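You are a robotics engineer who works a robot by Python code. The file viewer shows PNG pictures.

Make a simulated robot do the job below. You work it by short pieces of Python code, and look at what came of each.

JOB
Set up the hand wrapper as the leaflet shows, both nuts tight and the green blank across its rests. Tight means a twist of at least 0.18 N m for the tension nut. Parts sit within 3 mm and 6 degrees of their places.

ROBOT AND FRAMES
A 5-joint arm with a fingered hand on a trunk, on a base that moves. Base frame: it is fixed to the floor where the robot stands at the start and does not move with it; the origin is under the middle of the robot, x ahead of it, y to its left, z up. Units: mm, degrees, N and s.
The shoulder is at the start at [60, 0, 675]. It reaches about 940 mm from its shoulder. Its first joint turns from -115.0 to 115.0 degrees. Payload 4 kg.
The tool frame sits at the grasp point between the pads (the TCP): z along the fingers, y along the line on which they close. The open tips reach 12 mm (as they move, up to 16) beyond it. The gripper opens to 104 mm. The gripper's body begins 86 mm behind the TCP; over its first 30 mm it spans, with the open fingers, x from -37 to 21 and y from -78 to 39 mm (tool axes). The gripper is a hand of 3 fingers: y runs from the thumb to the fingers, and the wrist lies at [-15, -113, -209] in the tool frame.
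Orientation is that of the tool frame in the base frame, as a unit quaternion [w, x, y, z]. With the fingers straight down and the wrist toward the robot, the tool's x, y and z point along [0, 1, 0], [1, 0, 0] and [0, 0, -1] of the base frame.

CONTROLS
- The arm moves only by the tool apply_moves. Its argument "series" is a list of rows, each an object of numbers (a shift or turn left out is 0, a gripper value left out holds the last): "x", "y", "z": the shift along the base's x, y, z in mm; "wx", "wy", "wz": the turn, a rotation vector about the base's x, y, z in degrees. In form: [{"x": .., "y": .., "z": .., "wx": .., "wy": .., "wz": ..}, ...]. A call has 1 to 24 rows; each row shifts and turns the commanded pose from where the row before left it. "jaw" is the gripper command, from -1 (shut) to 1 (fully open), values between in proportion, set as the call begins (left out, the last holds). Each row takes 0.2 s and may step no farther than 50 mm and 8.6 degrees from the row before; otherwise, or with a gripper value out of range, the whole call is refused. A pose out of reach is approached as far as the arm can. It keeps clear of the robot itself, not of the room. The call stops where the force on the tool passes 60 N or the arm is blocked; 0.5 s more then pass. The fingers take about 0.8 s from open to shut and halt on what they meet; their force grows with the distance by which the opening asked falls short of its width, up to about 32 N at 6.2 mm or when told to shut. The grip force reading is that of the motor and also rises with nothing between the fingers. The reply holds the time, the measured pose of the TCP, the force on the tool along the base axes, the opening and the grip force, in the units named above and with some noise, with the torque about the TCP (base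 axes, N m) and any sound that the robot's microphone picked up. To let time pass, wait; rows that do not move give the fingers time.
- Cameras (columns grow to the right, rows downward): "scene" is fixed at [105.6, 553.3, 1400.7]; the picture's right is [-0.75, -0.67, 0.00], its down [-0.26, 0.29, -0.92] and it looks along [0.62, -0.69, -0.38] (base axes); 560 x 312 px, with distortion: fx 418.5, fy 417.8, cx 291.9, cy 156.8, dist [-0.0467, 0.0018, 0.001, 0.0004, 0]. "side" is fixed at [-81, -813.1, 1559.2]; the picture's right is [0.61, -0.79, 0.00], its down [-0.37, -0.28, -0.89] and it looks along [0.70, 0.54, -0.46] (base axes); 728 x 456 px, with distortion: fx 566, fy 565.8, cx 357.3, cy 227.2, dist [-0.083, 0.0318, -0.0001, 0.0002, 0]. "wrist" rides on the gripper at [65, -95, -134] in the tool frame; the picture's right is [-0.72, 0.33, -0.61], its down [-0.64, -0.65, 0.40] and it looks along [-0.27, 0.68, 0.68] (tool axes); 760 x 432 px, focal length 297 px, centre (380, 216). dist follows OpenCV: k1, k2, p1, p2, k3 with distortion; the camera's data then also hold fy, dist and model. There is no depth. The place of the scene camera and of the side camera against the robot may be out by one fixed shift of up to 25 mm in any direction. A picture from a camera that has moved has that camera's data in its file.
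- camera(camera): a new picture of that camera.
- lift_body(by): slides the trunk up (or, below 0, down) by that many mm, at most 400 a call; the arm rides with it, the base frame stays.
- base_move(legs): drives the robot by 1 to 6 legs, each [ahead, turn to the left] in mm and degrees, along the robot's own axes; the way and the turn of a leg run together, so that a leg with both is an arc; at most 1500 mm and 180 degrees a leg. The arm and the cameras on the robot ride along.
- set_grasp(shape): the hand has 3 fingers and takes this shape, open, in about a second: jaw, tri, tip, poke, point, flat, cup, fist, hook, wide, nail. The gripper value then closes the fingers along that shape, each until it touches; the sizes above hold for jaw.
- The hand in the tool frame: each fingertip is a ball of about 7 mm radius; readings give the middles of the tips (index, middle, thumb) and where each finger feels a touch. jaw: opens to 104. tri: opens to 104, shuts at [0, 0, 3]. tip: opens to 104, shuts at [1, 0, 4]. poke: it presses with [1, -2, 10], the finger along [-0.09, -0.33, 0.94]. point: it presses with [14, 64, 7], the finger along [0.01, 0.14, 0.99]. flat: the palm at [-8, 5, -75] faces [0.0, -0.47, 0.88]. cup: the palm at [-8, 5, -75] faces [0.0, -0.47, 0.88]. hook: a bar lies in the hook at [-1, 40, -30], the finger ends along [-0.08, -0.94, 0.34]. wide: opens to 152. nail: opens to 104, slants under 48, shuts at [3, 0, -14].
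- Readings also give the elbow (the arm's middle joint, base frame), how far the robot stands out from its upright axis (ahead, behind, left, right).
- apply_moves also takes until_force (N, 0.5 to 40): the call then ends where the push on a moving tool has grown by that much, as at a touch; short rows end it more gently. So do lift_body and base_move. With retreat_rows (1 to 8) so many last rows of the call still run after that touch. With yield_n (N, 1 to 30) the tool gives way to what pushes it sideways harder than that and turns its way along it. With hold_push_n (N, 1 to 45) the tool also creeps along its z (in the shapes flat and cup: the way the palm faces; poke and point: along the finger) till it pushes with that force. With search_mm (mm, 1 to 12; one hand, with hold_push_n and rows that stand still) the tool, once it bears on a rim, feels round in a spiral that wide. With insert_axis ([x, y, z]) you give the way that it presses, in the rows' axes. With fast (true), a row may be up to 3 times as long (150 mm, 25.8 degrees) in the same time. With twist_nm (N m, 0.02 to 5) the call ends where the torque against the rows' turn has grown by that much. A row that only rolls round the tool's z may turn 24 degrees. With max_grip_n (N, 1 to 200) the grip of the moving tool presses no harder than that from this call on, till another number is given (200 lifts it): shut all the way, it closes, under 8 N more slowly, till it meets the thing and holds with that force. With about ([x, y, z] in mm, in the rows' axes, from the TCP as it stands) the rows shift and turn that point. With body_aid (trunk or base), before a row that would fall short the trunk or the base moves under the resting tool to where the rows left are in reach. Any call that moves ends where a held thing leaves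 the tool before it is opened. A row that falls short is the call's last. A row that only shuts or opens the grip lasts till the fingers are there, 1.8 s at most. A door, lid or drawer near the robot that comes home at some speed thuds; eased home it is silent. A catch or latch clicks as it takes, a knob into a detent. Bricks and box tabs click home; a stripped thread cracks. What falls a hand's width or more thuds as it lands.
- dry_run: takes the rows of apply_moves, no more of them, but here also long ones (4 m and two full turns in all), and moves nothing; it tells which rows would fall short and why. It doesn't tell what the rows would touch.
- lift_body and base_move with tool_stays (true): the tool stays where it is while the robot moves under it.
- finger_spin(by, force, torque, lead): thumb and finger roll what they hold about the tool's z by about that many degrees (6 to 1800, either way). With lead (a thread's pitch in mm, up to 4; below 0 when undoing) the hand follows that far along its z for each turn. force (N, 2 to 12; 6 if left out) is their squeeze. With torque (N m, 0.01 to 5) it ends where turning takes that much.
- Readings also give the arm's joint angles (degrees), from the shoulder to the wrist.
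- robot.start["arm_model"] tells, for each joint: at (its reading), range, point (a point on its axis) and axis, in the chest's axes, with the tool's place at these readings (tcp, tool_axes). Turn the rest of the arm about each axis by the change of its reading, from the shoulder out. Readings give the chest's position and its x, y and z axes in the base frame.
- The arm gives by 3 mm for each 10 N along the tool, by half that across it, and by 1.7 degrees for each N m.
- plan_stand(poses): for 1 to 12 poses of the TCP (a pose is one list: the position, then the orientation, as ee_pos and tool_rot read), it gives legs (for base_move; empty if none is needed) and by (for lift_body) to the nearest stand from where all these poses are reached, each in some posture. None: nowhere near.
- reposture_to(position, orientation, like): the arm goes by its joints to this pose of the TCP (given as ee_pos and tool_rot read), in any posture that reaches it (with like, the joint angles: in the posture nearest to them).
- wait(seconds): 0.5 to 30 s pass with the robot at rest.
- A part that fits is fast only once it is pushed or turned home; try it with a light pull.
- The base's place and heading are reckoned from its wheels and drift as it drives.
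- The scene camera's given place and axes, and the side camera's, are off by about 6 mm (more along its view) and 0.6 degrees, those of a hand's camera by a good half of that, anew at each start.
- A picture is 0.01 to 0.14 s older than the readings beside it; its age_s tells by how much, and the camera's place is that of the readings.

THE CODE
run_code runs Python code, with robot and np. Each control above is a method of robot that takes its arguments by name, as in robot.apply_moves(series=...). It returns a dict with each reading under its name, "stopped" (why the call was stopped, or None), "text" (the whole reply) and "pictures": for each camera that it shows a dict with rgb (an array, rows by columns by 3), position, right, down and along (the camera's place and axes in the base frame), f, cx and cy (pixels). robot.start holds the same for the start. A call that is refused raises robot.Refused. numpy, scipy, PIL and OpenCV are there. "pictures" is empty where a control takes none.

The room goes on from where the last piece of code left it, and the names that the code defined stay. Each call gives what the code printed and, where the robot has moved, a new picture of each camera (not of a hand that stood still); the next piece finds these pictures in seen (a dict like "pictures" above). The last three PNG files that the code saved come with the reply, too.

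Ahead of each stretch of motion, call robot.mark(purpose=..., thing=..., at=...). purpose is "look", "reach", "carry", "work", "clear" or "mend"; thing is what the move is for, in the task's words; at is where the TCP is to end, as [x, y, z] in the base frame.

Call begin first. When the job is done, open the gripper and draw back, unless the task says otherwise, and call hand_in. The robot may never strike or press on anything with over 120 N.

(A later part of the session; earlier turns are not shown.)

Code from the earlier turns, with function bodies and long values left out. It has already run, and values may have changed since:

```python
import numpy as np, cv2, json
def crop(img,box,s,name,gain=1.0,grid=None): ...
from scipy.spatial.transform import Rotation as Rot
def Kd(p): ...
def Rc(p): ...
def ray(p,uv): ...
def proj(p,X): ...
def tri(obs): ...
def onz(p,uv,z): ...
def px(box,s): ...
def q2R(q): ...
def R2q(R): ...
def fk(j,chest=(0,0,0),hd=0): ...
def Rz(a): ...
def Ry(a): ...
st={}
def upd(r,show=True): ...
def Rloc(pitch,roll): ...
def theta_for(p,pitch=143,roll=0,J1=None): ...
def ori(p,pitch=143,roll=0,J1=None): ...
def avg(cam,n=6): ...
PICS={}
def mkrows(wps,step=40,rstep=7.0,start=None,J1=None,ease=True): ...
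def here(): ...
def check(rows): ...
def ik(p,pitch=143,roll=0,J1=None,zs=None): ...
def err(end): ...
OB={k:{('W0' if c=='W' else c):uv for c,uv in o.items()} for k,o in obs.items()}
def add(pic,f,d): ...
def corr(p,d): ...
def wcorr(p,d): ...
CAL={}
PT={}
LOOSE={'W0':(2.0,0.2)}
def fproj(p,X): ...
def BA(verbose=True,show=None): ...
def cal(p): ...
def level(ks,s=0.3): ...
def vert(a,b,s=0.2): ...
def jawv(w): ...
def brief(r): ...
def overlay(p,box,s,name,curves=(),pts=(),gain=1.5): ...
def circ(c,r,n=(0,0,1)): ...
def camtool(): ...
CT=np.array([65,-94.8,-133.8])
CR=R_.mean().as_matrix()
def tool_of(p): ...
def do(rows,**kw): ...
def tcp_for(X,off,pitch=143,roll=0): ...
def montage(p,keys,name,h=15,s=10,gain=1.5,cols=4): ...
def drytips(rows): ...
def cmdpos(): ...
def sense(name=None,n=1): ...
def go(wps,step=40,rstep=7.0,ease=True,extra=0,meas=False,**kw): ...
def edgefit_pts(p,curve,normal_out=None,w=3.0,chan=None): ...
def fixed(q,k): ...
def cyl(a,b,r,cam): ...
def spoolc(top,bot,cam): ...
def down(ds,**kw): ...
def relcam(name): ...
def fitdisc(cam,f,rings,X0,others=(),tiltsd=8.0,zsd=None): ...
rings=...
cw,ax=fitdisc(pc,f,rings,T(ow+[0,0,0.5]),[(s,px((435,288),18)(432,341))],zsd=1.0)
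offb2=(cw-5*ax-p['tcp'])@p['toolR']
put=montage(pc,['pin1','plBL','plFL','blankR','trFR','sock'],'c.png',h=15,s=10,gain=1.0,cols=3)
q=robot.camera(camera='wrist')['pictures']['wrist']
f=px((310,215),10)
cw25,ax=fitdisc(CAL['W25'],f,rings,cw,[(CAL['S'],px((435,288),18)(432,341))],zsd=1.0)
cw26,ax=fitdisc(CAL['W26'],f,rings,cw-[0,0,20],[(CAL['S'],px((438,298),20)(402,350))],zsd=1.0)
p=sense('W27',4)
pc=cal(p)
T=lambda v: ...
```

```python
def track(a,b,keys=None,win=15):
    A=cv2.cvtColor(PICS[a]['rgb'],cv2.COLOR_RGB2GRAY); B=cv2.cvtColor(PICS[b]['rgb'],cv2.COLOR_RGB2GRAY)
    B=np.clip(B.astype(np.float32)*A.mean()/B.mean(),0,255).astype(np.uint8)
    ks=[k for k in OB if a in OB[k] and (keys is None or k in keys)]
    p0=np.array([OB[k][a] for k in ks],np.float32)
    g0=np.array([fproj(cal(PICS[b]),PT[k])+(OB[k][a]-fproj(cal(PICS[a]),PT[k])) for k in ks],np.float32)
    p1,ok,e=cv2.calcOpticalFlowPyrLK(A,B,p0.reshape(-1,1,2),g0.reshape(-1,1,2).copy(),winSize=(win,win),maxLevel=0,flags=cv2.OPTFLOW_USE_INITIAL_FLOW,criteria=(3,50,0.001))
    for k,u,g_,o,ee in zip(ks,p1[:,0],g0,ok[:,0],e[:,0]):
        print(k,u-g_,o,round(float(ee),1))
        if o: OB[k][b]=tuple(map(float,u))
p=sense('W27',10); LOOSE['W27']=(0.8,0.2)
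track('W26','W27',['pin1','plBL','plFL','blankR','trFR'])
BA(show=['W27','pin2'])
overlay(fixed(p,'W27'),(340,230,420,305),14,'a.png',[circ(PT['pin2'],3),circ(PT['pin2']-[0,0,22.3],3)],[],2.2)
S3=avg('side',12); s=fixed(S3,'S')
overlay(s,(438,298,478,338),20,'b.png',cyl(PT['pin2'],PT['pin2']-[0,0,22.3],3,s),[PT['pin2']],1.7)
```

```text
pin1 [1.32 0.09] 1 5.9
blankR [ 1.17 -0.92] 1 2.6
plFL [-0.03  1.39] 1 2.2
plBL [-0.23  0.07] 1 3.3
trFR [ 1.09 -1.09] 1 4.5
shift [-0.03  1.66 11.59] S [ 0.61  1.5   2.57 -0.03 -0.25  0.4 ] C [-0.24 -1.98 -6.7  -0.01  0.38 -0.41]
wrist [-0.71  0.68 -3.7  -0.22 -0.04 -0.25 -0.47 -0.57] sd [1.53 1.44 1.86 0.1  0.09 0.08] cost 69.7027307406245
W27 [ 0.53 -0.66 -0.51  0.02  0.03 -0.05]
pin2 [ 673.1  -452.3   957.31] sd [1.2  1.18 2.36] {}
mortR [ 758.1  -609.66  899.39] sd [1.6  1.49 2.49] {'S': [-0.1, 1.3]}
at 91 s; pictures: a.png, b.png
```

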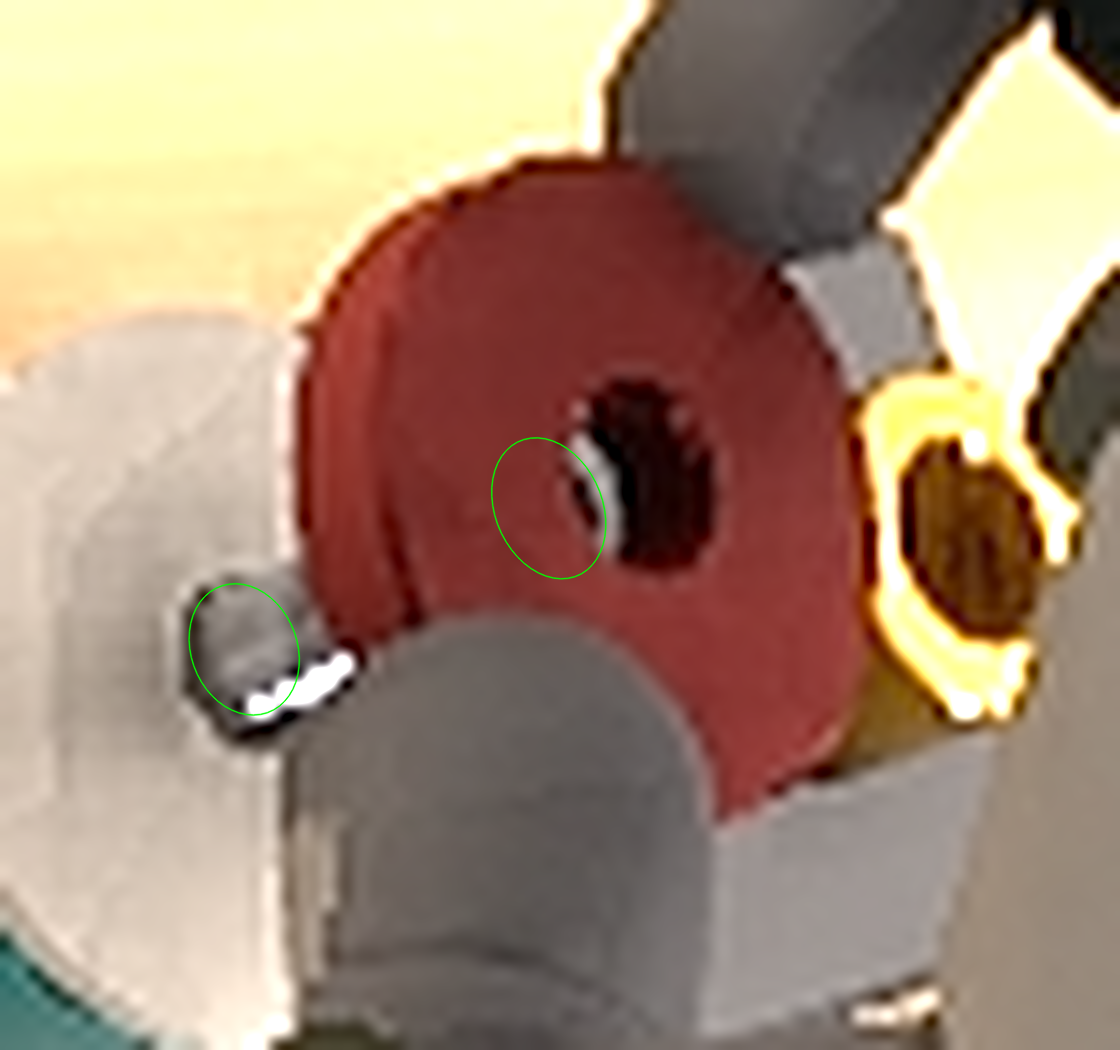

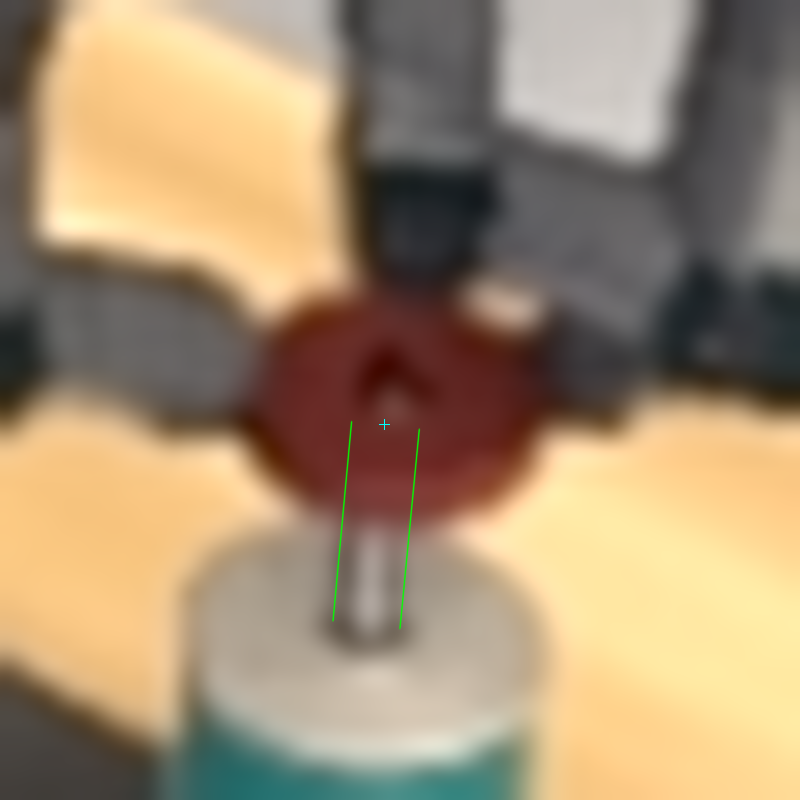

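```python
f=px((340,230),14)
rings=[(14,0,[(560,155),(610,158),(790,280),(835,360),(865,470),(868,600),(840,720),(790,785),(400,280),(378,400),(400,560)]),(14,5,[(400,215),(335,295),(298,400),(305,550),(335,630)]),(3.6,0,[(568,440),(590,390),(635,375),(695,420),(718,490),(700,555),(660,575),(610,550)]),(3.6,5,[(605,455),(622,500),(620,540)])]
cw27,ax=fitdisc(CAL['W27'],f,rings,cw26-[0,0,3],[(CAL['S'],px((438,298),20)(393,380))],zsd=1.5)
print(cw27-5*ax-PT['pin2'],cw27-2.5*ax-PT['pin2'],ax, ax@st['R'])
overlay(fixed(p,'W27'),(340,230,420,305),12,'a.png',[circ(cw27,14,ax),circ(cw27,3.6,ax),circ(cw27-5*ax,14,ax),circ(cw27-5*ax,3.6,ax),circ(PT['pin2'],3)],[],2.2)
overlay(s,(438,298,478,338),20,'b.png',[circ(cw27,14,ax),circ(cw27,3.6,ax),circ(cw27-5*ax,14,ax)],[PT['pin2']],1.7)
```

```text
fit [ 672.59 -452.92  962.39    2.36   -5.22] sd [0.13 0.34 0.37 0.51 1.08] rms 1.4276133815166716
[-0.05 -0.42  0.1 ] [-0.27 -0.52  2.59] [-0.09 -0.04  1.  ] [-0.1  -0.02 -0.99]
at 91 s; pictures: a.png, b.png
```

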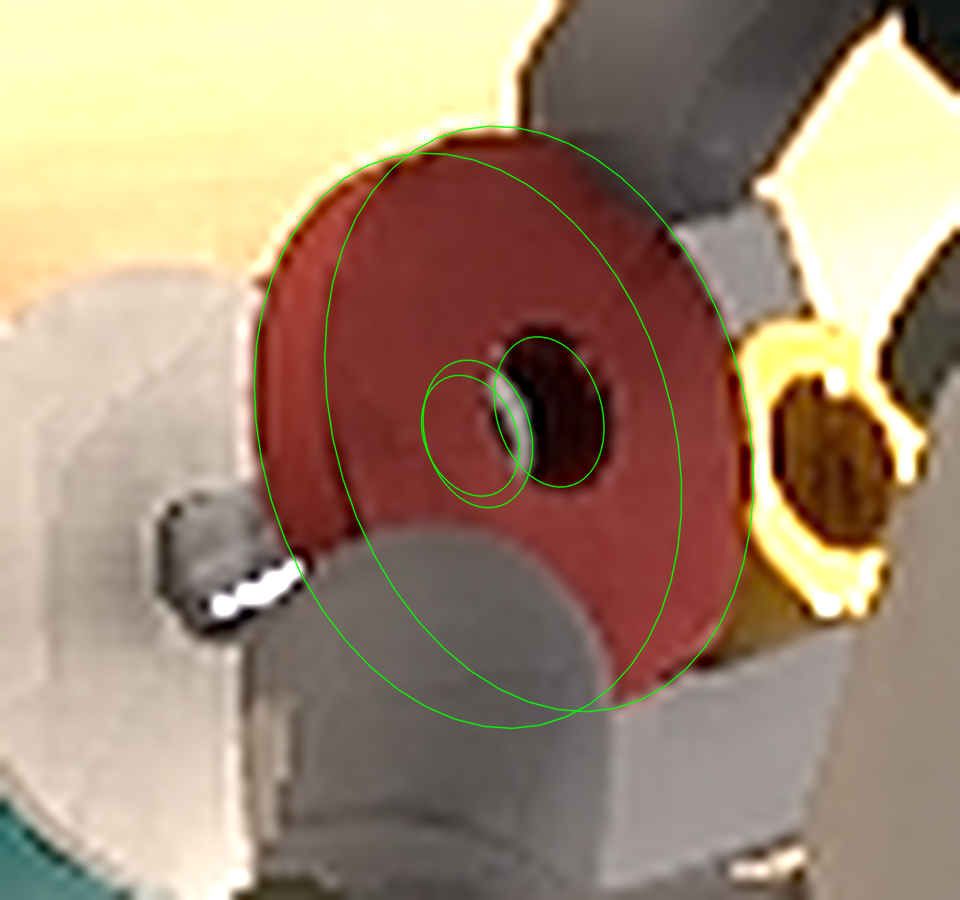

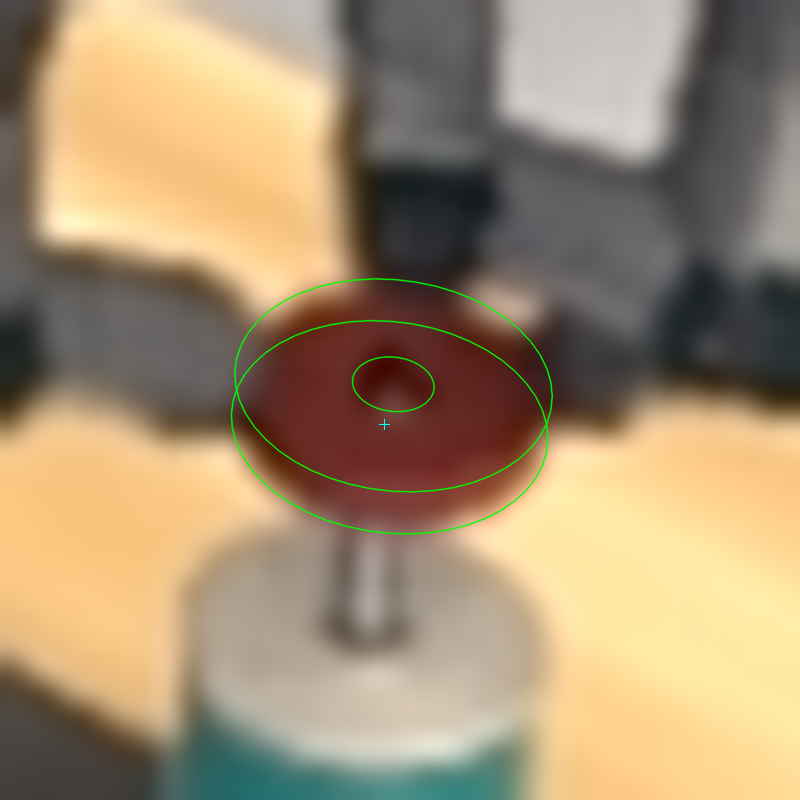

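```python
print(cmdpos())
r=do([dict(x=0.1,y=0.7)]+[dict(z=-0.8)]*4+[dict(z=-1.2)]*3+[dict(z=-2.5)]*4+[dict(z=-1.5)]*2,until_force=2.5)
p=sense('W28',4); pc=cal(p); T=lambda v:p['tcp']+p['toolR']@np.array(v,float)
overlay(pc,(320,225,420,310),9,'a.png',[circ(T(offb2),14),circ(T(offb2-[0,0,5]),14)],[],1.6)
```

```text
[ 672.39 -451.82  950.87]
t: 94.4 | ee_pos: [672.3, -452.3, 930.6] | tool_rot: [0.003, 0.948, 0.317, -0.001] | ft_force: [-0.3, 0.2, -0.1] | moment: [0.02, 0.02, 0.0] | grip_width: 22.2 | finger_force: 5.3 | fingertips: [[3.7, 17.7, -14.0], [-9.0, -3.1, -56.5], [1.8, -19.0, -15.5]] | touch: [[0.6, 13.2, -8.5], -, [0.9, -14.7, -9.9]] | joint angles: [53.1, 19.1, 0.0, 104.8, 0.0, 19.0, -0.2]
tcp [ 672.42 -451.98  930.55]
at 94 s; pictures: scene, wrist, side, a.png
```

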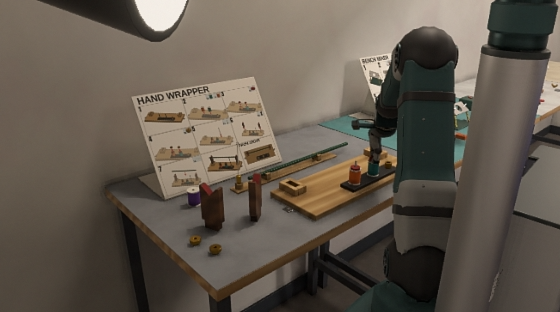

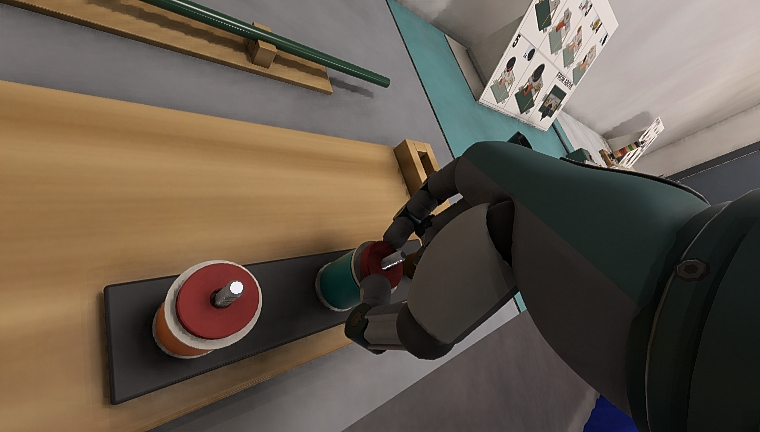

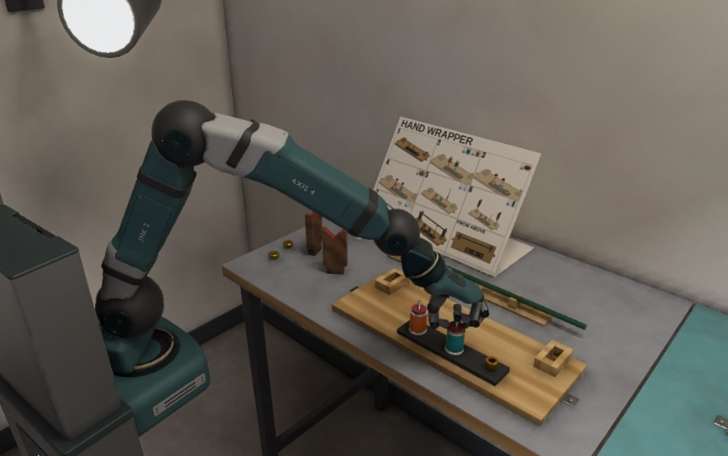

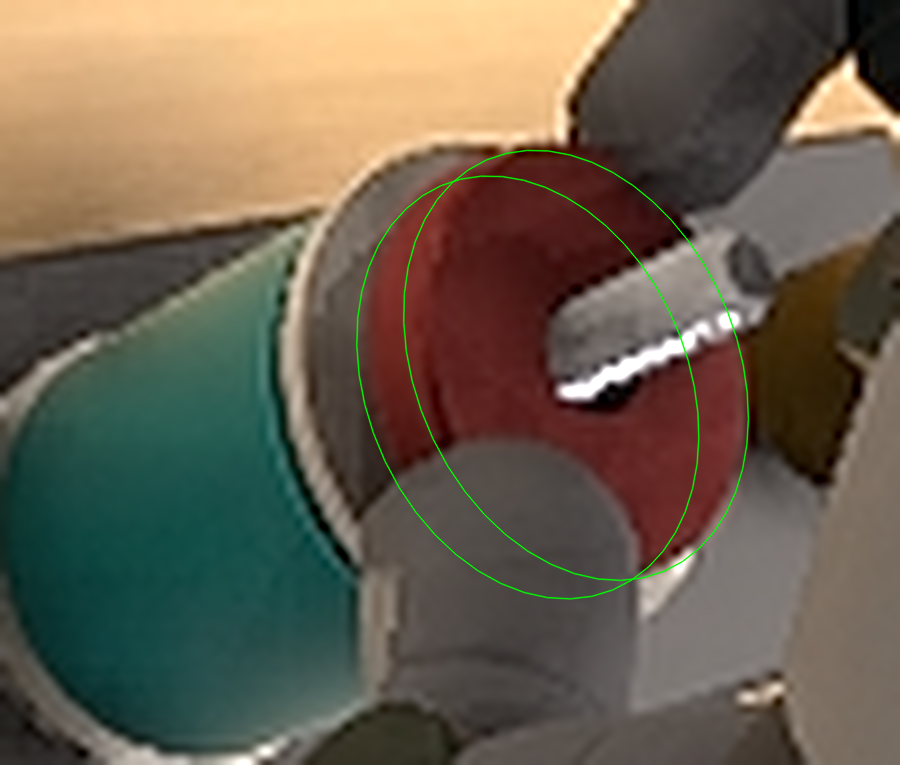

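```python
crop(p['f32'],(195,265,265,325),18,'b.png',1.6)
robot.mark(purpose='clear',thing='washer',at=[690,-400,1000])
do([dict(z=0.3)],jaw=jawv(34))
go([(672,-452,962),(678,-437,990),(692,-395,1003)],step=35)
r=upd(robot.set_grasp(shape='tip'),False); brief(r); p=sense('W29',6)
crop(p['f32'],(210,270,410,390),7,'a.png',1.4,10)
```

```text
t: 95.7 | ee_pos: [672.3, -452.3, 930.8] | tool_rot: [0.003, 0.948, 0.317, -0.001] | ft_force: [0.3, 0.3, -0.1] | moment: [0.02, 0.0, 0.04] | grip_width: 33.6 | finger_force: 0.1 | fingertips: [[1.4, 23.5, -14.1], [-9.2, -3.1, -48.0], [1.0, -24.6, -14.1]] | joint angles: [53.1, 19.1, 0.0, 104.8, 0.0, 18.9, -0.2]
tcp [ 672.5  -452.06  930.73]
t: 97.3 | ee_pos: [692.1, -394.1, 1003.8] | tool_rot: [0.001, 0.934, 0.357, 0.002] | ft_force: [-0.1, -0.2, 1.0] | moment: [0.0, -0.01, -0.01] | grip_width: 33.6 | finger_force: 0.0 | fingertips: [[1.4, 23.5, -14.1], [-8.7, -3.8, -46.7], [1.8, -25.4, -15.0]] | joint angles: [47.9, 9.6, 0.0, 105.1, 0.0, 28.1, 0.2]
tcp [ 691.92 -394.37 1003.66] pos err [-0.08  0.63  0.66] rot err [-0.04 -0.2  -0.22]
t: 98.2 | ee_pos: [692.3, -394.1, 1003.6] | tool_rot: [0.0, 0.934, 0.357, 0.001] | ft_force: [0.2, 0.1, 0.4] | moment: [0.0, 0.05, 0.02] | grip_width: 91.4 | finger_force: 0.1 | fingertips: [[-0.4, 55.5, 2.4], [-8.7, -3.8, -46.7], [1.8, -58.4, 2.0]] | joint angles: [47.9, 9.7, 0.0, 105.0, 0.0, 28.2, 0.2]
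at 99 s; pictures: scene, wrist, side, b.png, a.png
```

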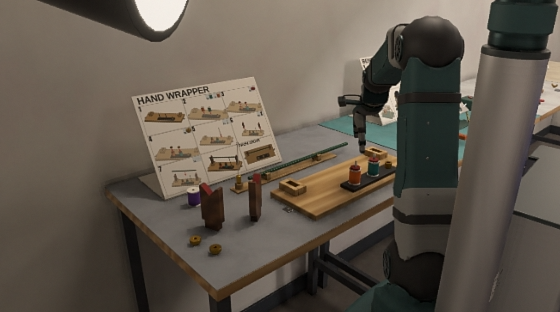

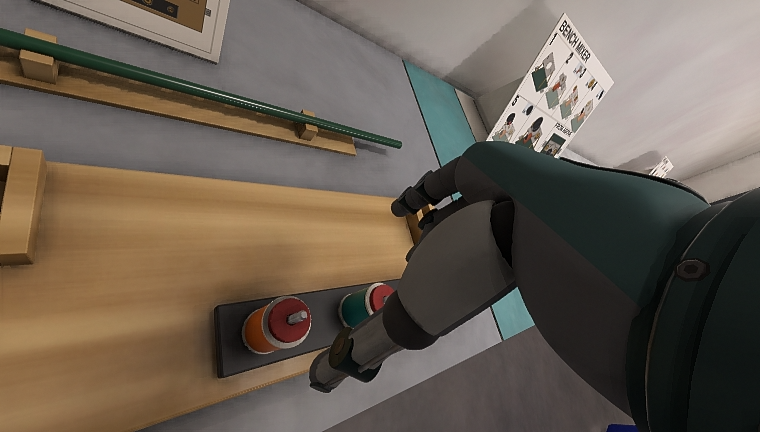

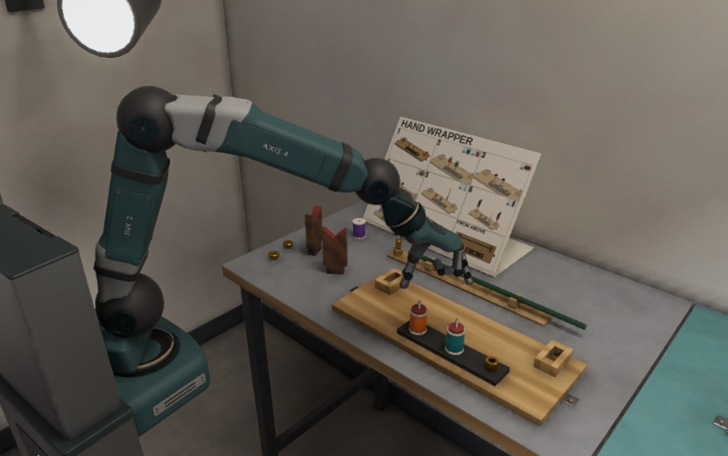

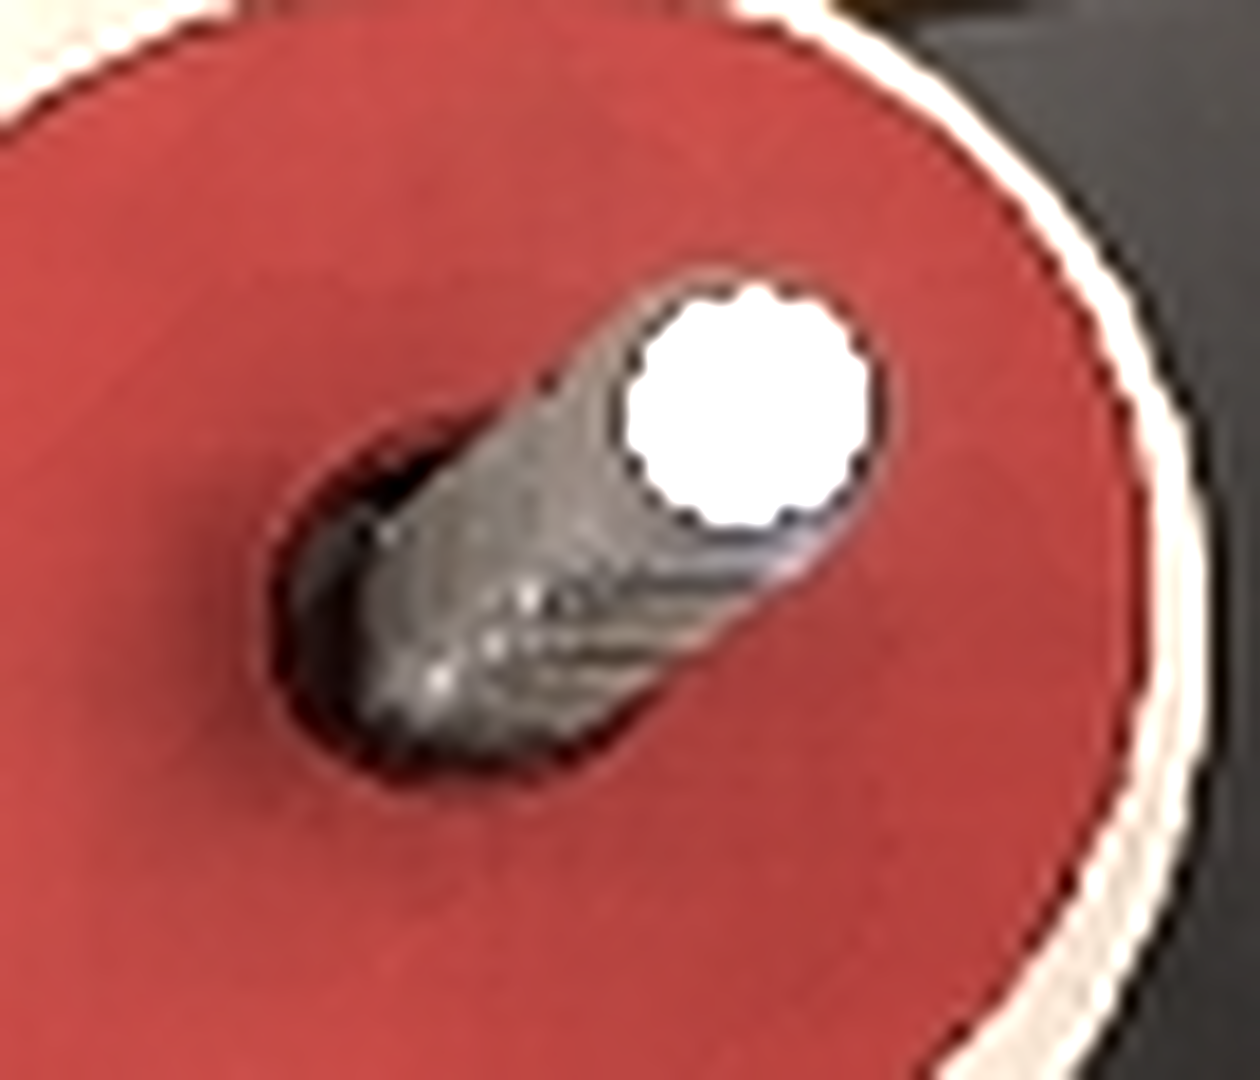

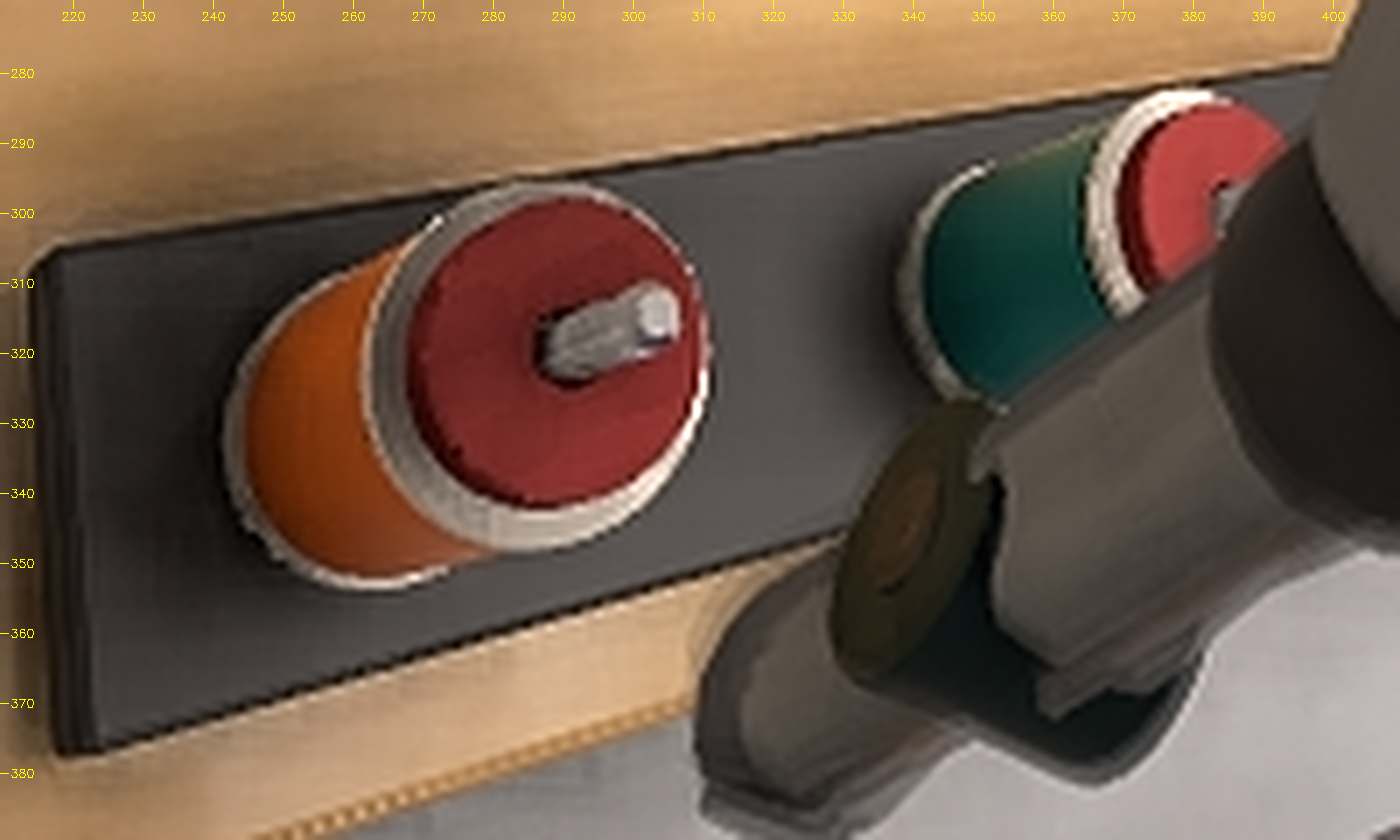

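```python
def sense(name=None,n=1):
    p=avg('wrist',n); r=st['r']
    e=np.array(r['ee_pos']); Re=q2R(r['tool_rot'])
    t,R=tool_of(p)
    st['p']=0.6*t+0.4*e
    st['R']=Rot.from_matrix(np.array([R,Re])).mean([0.6,0.4]).as_matrix()
    p['raw']=(p['position'].copy(),Rc(p))
    p['position']=st['p']+st['R']@CT; p['right'],p['down'],p['along']=(st['R']@CR).T
    p['tips']=np.array(r['fingertips']); p['tcp']=st['p'].copy(); p['toolR']=st['R'].copy()
    if name: PICS[name]=p; LOOSE[name]=(0.6,0.12)
    return p
g=tcp_for([PT['n1'][0],PT['n1'][1],905],(1.0,0,0)); print(g,PT['n1'],PT['n2'])
robot.mark(purpose='reach',thing='tension nut',at=g.tolist())
go([(690,-210,985),(692,-70,960),(705,45,940),g],step=40,jaw=jawv(44))
p=sense('W30',6); pc=cal(p); T=lambda v:p['tcp']+p['toolR']@np.array(v,float)
tips=[T(f_) for f_ in p['tips']]
overlay(pc,(290,190,440,350),7,'a.png',[circ(PT[k],r_) for k in('n1','n2') for r_ in (13,3.3)]+[circ(f_,7,f_-pc['position']) for f_ in tips],tips,2.0)
```

```text
[745.01  85.22 905.  ] [744.85  86.2  873.3 ] [805.54  95.97 873.38]
t: 102.9 | ee_pos: [744.6, 84.7, 903.6] | tool_rot: [-0.002, 0.649, 0.761, 0.0] | ft_force: [0.7, -0.3, 0.7] | moment: [0.0, -0.03, -0.03] | grip_width: 44.1 | finger_force: 0.1 | fingertips: [[-0.6, 29.5, 4.2], [-8.7, -3.8, -46.7], [-0.3, -29.6, 3.5]] | joint angles: [-9.2, 1.5, 0.0, 133.4, 0.0, 8.2, 0.2]
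tcp [743.56  84.83 903.44] pos err [-1.45 -0.39 -1.56] rot err [ 0.06  0.13 -0.21]
at 103 s; pictures: scene, wrist, side, a.png
```

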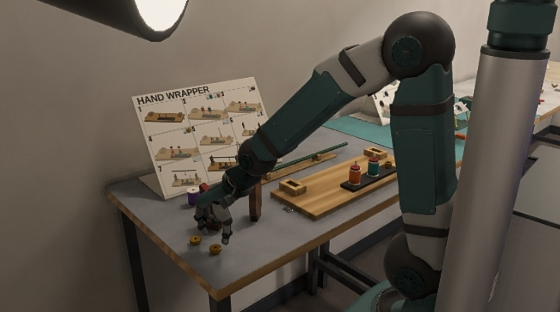

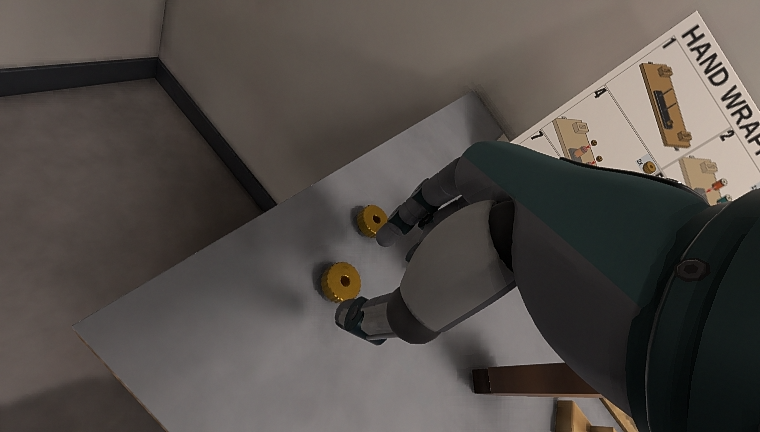

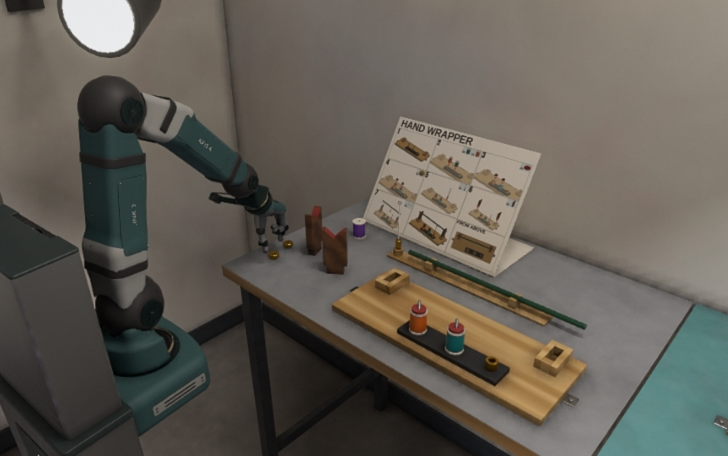

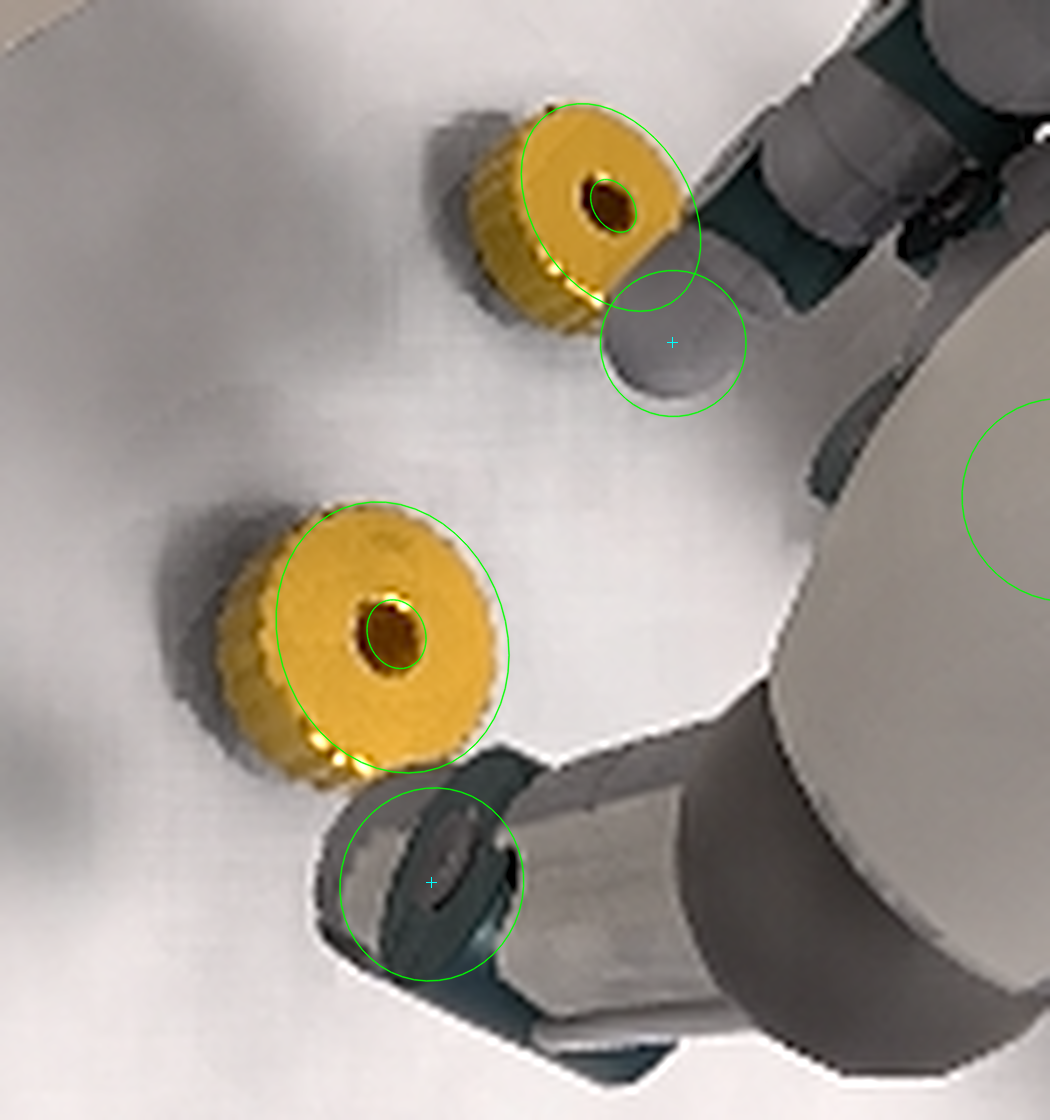

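```python
add('W30',px((290,190),7),dict(n1=(390,635),n2=(610,205)))
BA(show=['W30','n1','n2'])
g=tcp_for([PT['n1'][0],PT['n1'][1],874.0],(1.0,0.3,0)); print(g)
robot.mark(purpose='reach',thing='tension nut',at=g.tolist())
r=go([g+[0,0,14],g],step=8,until_force=3)
p=sense('W31',4); pc=cal(p); T=lambda v:p['tcp']+p['toolR']@np.array(v,float)
print((PT['n1']-p['tcp'])@p['toolR'])
overlay(pc,(320,210,440,340),7,'a.png',[circ(PT['n1'],r_) for r_ in (13,3.3)]+[circ(PT['n1']-[0,0,8],13)],[T([1,0.3,0.3])],2.0)
```

```text
shift [-0.23  1.72 11.58] S [ 0.55  1.53  2.63 -0.03 -0.24  0.4 ] C [-0.23 -2.03 -6.52 -0.01  0.38 -0.41]
wrist [-0.64  0.83 -3.7  -0.22 -0.03 -0.25 -0.47 -0.58] sd [1.52 1.43 1.86 0.1  0.09 0.08] cost 70.05188594658709
W30 [ 0.21 -0.16  0.11 -0.02 -0.02 -0.  ]
n1 [744.72  86.11 873.24] sd [1.29 1.04 2.46] {}
n2 [805.53  95.86 873.33] sd [1.46 1.11 2.47] {}
mortR [ 757.93 -609.71  899.4 ] sd [1.58 1.49 2.49] {'S': [-0.0, 1.3]}
[744.59  85.07 874.  ]
t: 104.8 | ee_pos: [745.2, 86.2, 873.4] | tool_rot: [-0.003, 0.649, 0.761, 0.0] | ft_force: [-0.7, 0.1, 0.3] | moment: [-0.03, 0.02, -0.02] | grip_width: 44.1 | finger_force: 0.0 | fingertips: [[-0.6, 29.5, 4.2], [-8.7, -3.8, -46.7], [-0.3, -29.6, 3.5]] | joint angles: [-9.3, 5.4, 0.0, 135.0, 0.0, 2.7, 0.2]
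tcp [744.56  85.61 873.25] pos err [-0.02  0.53 -0.75] rot err [ 0.12  0.21 -0.17]
[0.47 0.23 0.01]
at 105 s; pictures: scene, wrist, side, a.png
```

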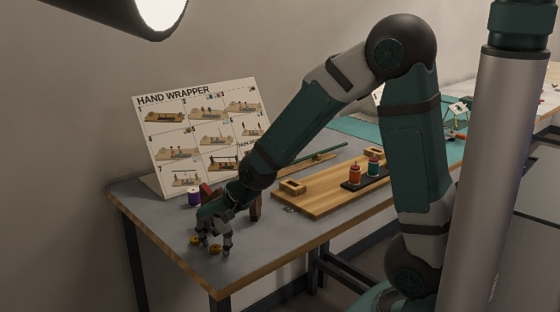

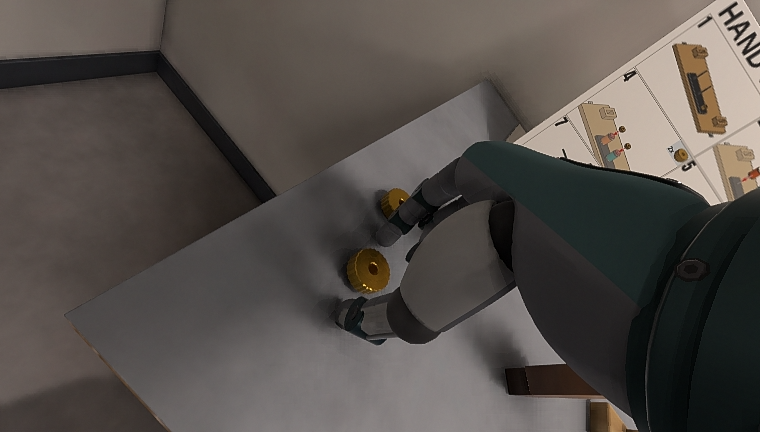

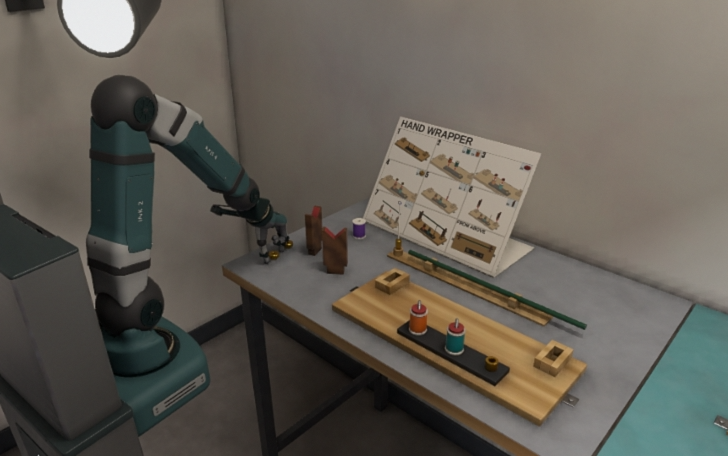

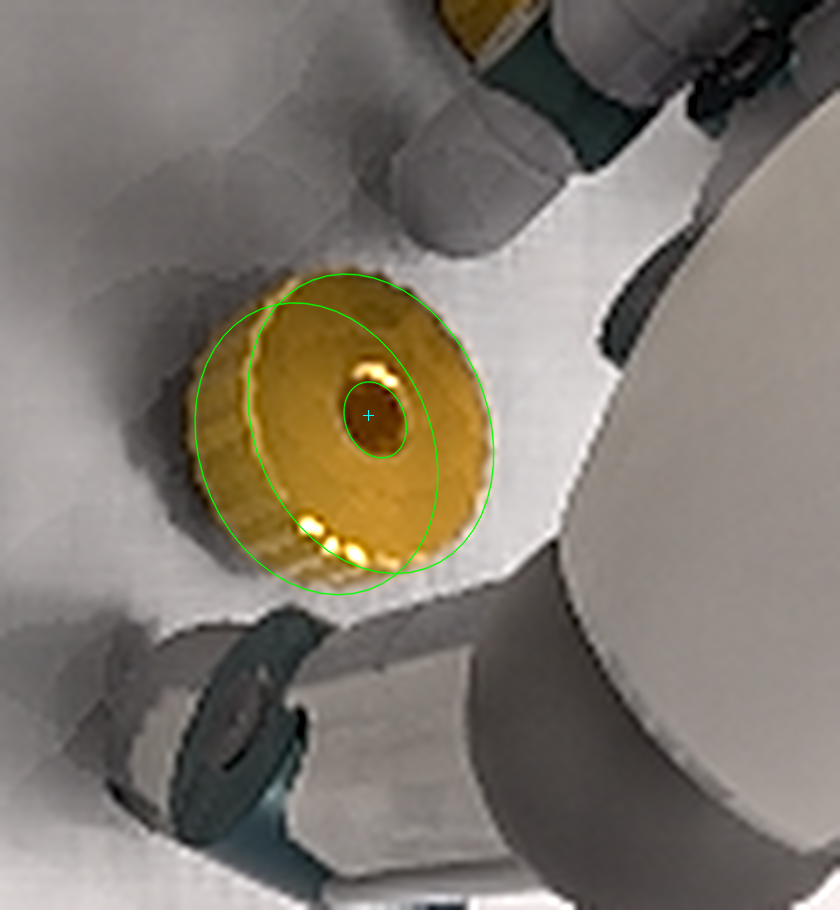

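```python
zn=st['p'][2]
r=do([dict(x=0.0)]*2,jaw=-1,max_grip_n=8)
assert 15<r['grip_width']<28
robot.mark(purpose='carry',thing='tension nut',at=[744,85,905])
r=do([dict(z=8.0)]*2+[dict(z=8.0,x=-2)]*2)
p=sense('W32',5); pc=cal(p); T=lambda v:p['tcp']+p['toolR']@np.array(v,float)
on=np.array([1,0.5,0.0])
overlay(pc,(330,225,420,315),11,'a.png',[circ(T(on),13),circ(T(on),3.3),circ(T(on+[0,0,8]),13)],[],2.0)
crop(PICS['W31']['f32'],(560,70,760,200),7,'b.png',1.5)
```

```text
t: 107.1 | ee_pos: [745.0, 86.3, 873.4] | tool_rot: [-0.003, 0.649, 0.761, 0.0] | ft_force: [0.1, -0.1, -0.3] | mean force: [-0.07, -0.11, 0.06] | moment: [0.0, 0.0, 0.01] | grip_width: 22.6 | finger_force: 7.5 | fingertips: [[-0.2, 16.6, 4.4], [-8.7, -4.4, -55.7], [0.5, -17.9, 2.3]] | touch: [[-0.1, 13.0, 4.1], -, [0.8, -12.2, 3.4]] | joint angles: [-9.3, 5.4, 0.0, 135.0, 0.0, 2.7, 0.2]
tcp [744.44  85.72 873.26]
t: 108.4 | ee_pos: [739.7, 85.3, 906.1] | tool_rot: [-0.002, 0.649, 0.761, 0.0] | ft_force: [-0.1, 0.4, -1.3] | moment: [-0.01, 0.0, 0.02] | grip_width: 22.6 | finger_force: 8.2 | fingertips: [[-0.2, 16.6, 4.4], [-8.2, -3.2, -58.3], [0.5, -17.9, 2.3]] | touch: [[0.1, 12.2, 4.8], -, [0.8, -11.6, 2.8]] | joint angles: [-9.2, 0.5, 0.0, 134.0, 0.0, 8.6, 0.2]
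tcp [739.41  84.13 905.82]
at 108 s; pictures: scene, wrist, side, a.png, b.png
```

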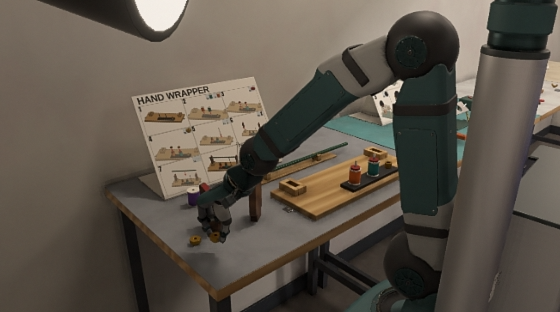

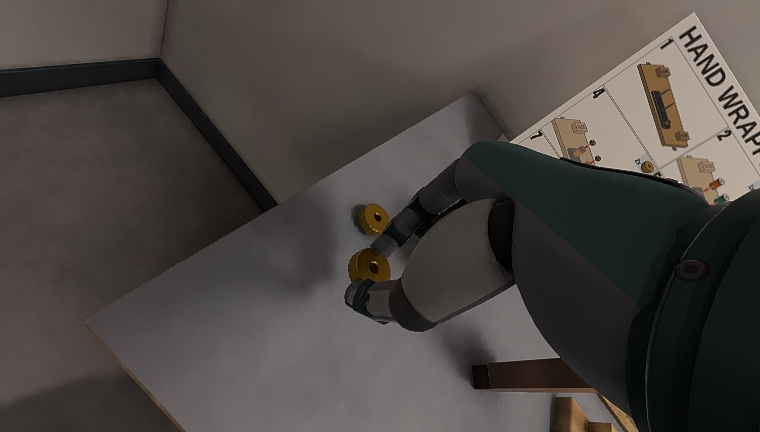

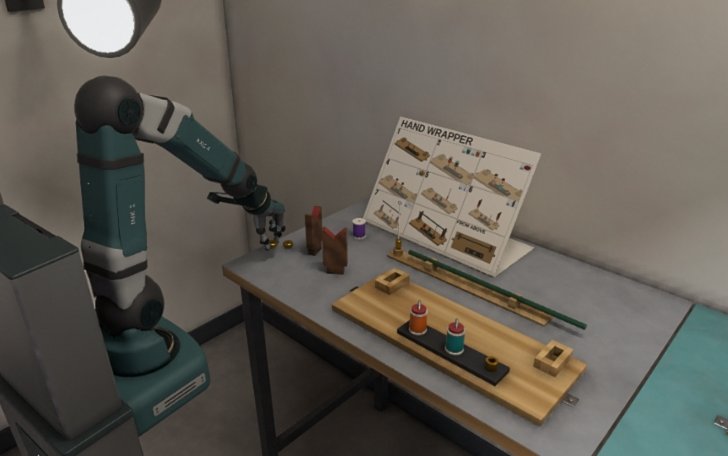

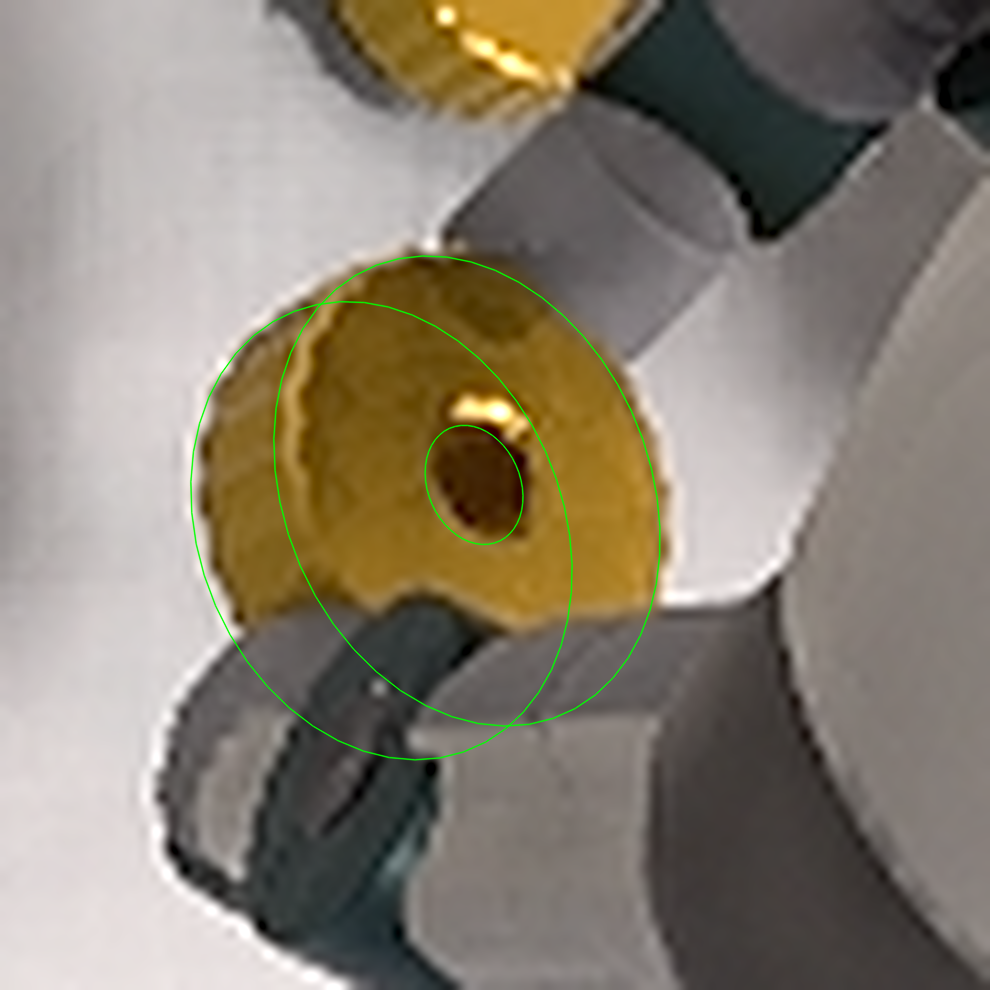

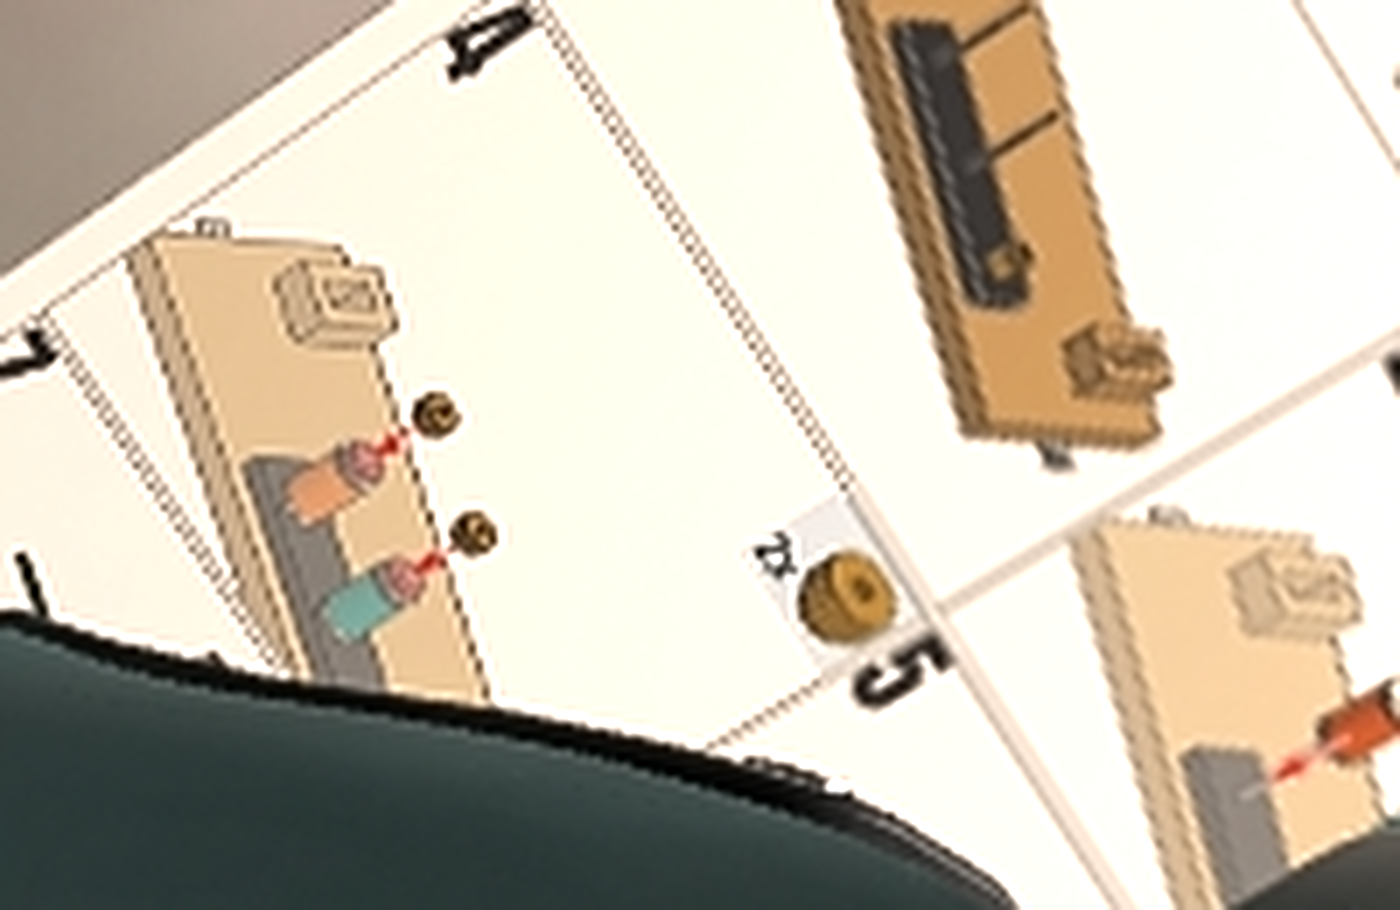

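```python
Xn=onz(pc,px((330,225),11)(482,474),p['tcp'][2]+0.2); on=(Xn-p['tcp'])@p['toolR']; print(on)
g=tcp_for(PT['pin1']+[0,0,24],on+[0,0,13.3]); print(g)
robot.mark(purpose='carry',thing='tension nut',at=g.tolist())
go([(705,45,935),(692,-70,958),(690,-220,990),g],step=32)
p=sense('W33',8); pc=cal(p); T=lambda v:p['tcp']+p['toolR']@np.array(v,float)
overlay(pc,(290,225,410,335),10,'a.png',[circ(PT['pin1'],3)],[],1.8)
S3=avg('side',10); s=fixed(S3,'S')
overlay(s,(395,268,445,318),18,'b.png',[circ(T(on),13),circ(T(on+[0,0,8.3]),13),circ(T(on+[0,0,13.3]),8)],[PT['pin1']],1.5)
put=montage(pc,['plBL','plFL','blankR','trFR','mLBR','mLFR','lfBR'],'c.png',h=15,s=10,gain=1.2,cols=4)
```

```text
[ 0.91  1.2  -0.2 ]
[ 679.86 -367.96  994.38]
t: 112.5 | ee_pos: [680.9, -368.6, 995.6] | tool_rot: [0.002, 0.929, 0.369, 0.0] | ft_force: [-0.5, -0.4, 0.1] | moment: [-0.01, -0.01, -0.01] | grip_width: 21.6 | finger_force: 8.1 | fingertips: [[-0.2, 16.6, 4.4], [-7.6, -1.6, -58.7], [-0.6, -18.8, 2.9]] | touch: [[0.3, 12.9, 4.1], -, [0.9, -13.1, 2.5]] | joint angles: [46.9, 5.8, 0.0, 111.3, 0.0, 25.6, -0.2]
tcp [ 680.72 -368.91  995.29] pos err [ 0.86 -0.95  0.91] rot err [-0.29 -0.01  0.15]
at 112 s; pictures: scene, wrist, side, a.png, b.png, c.png
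```

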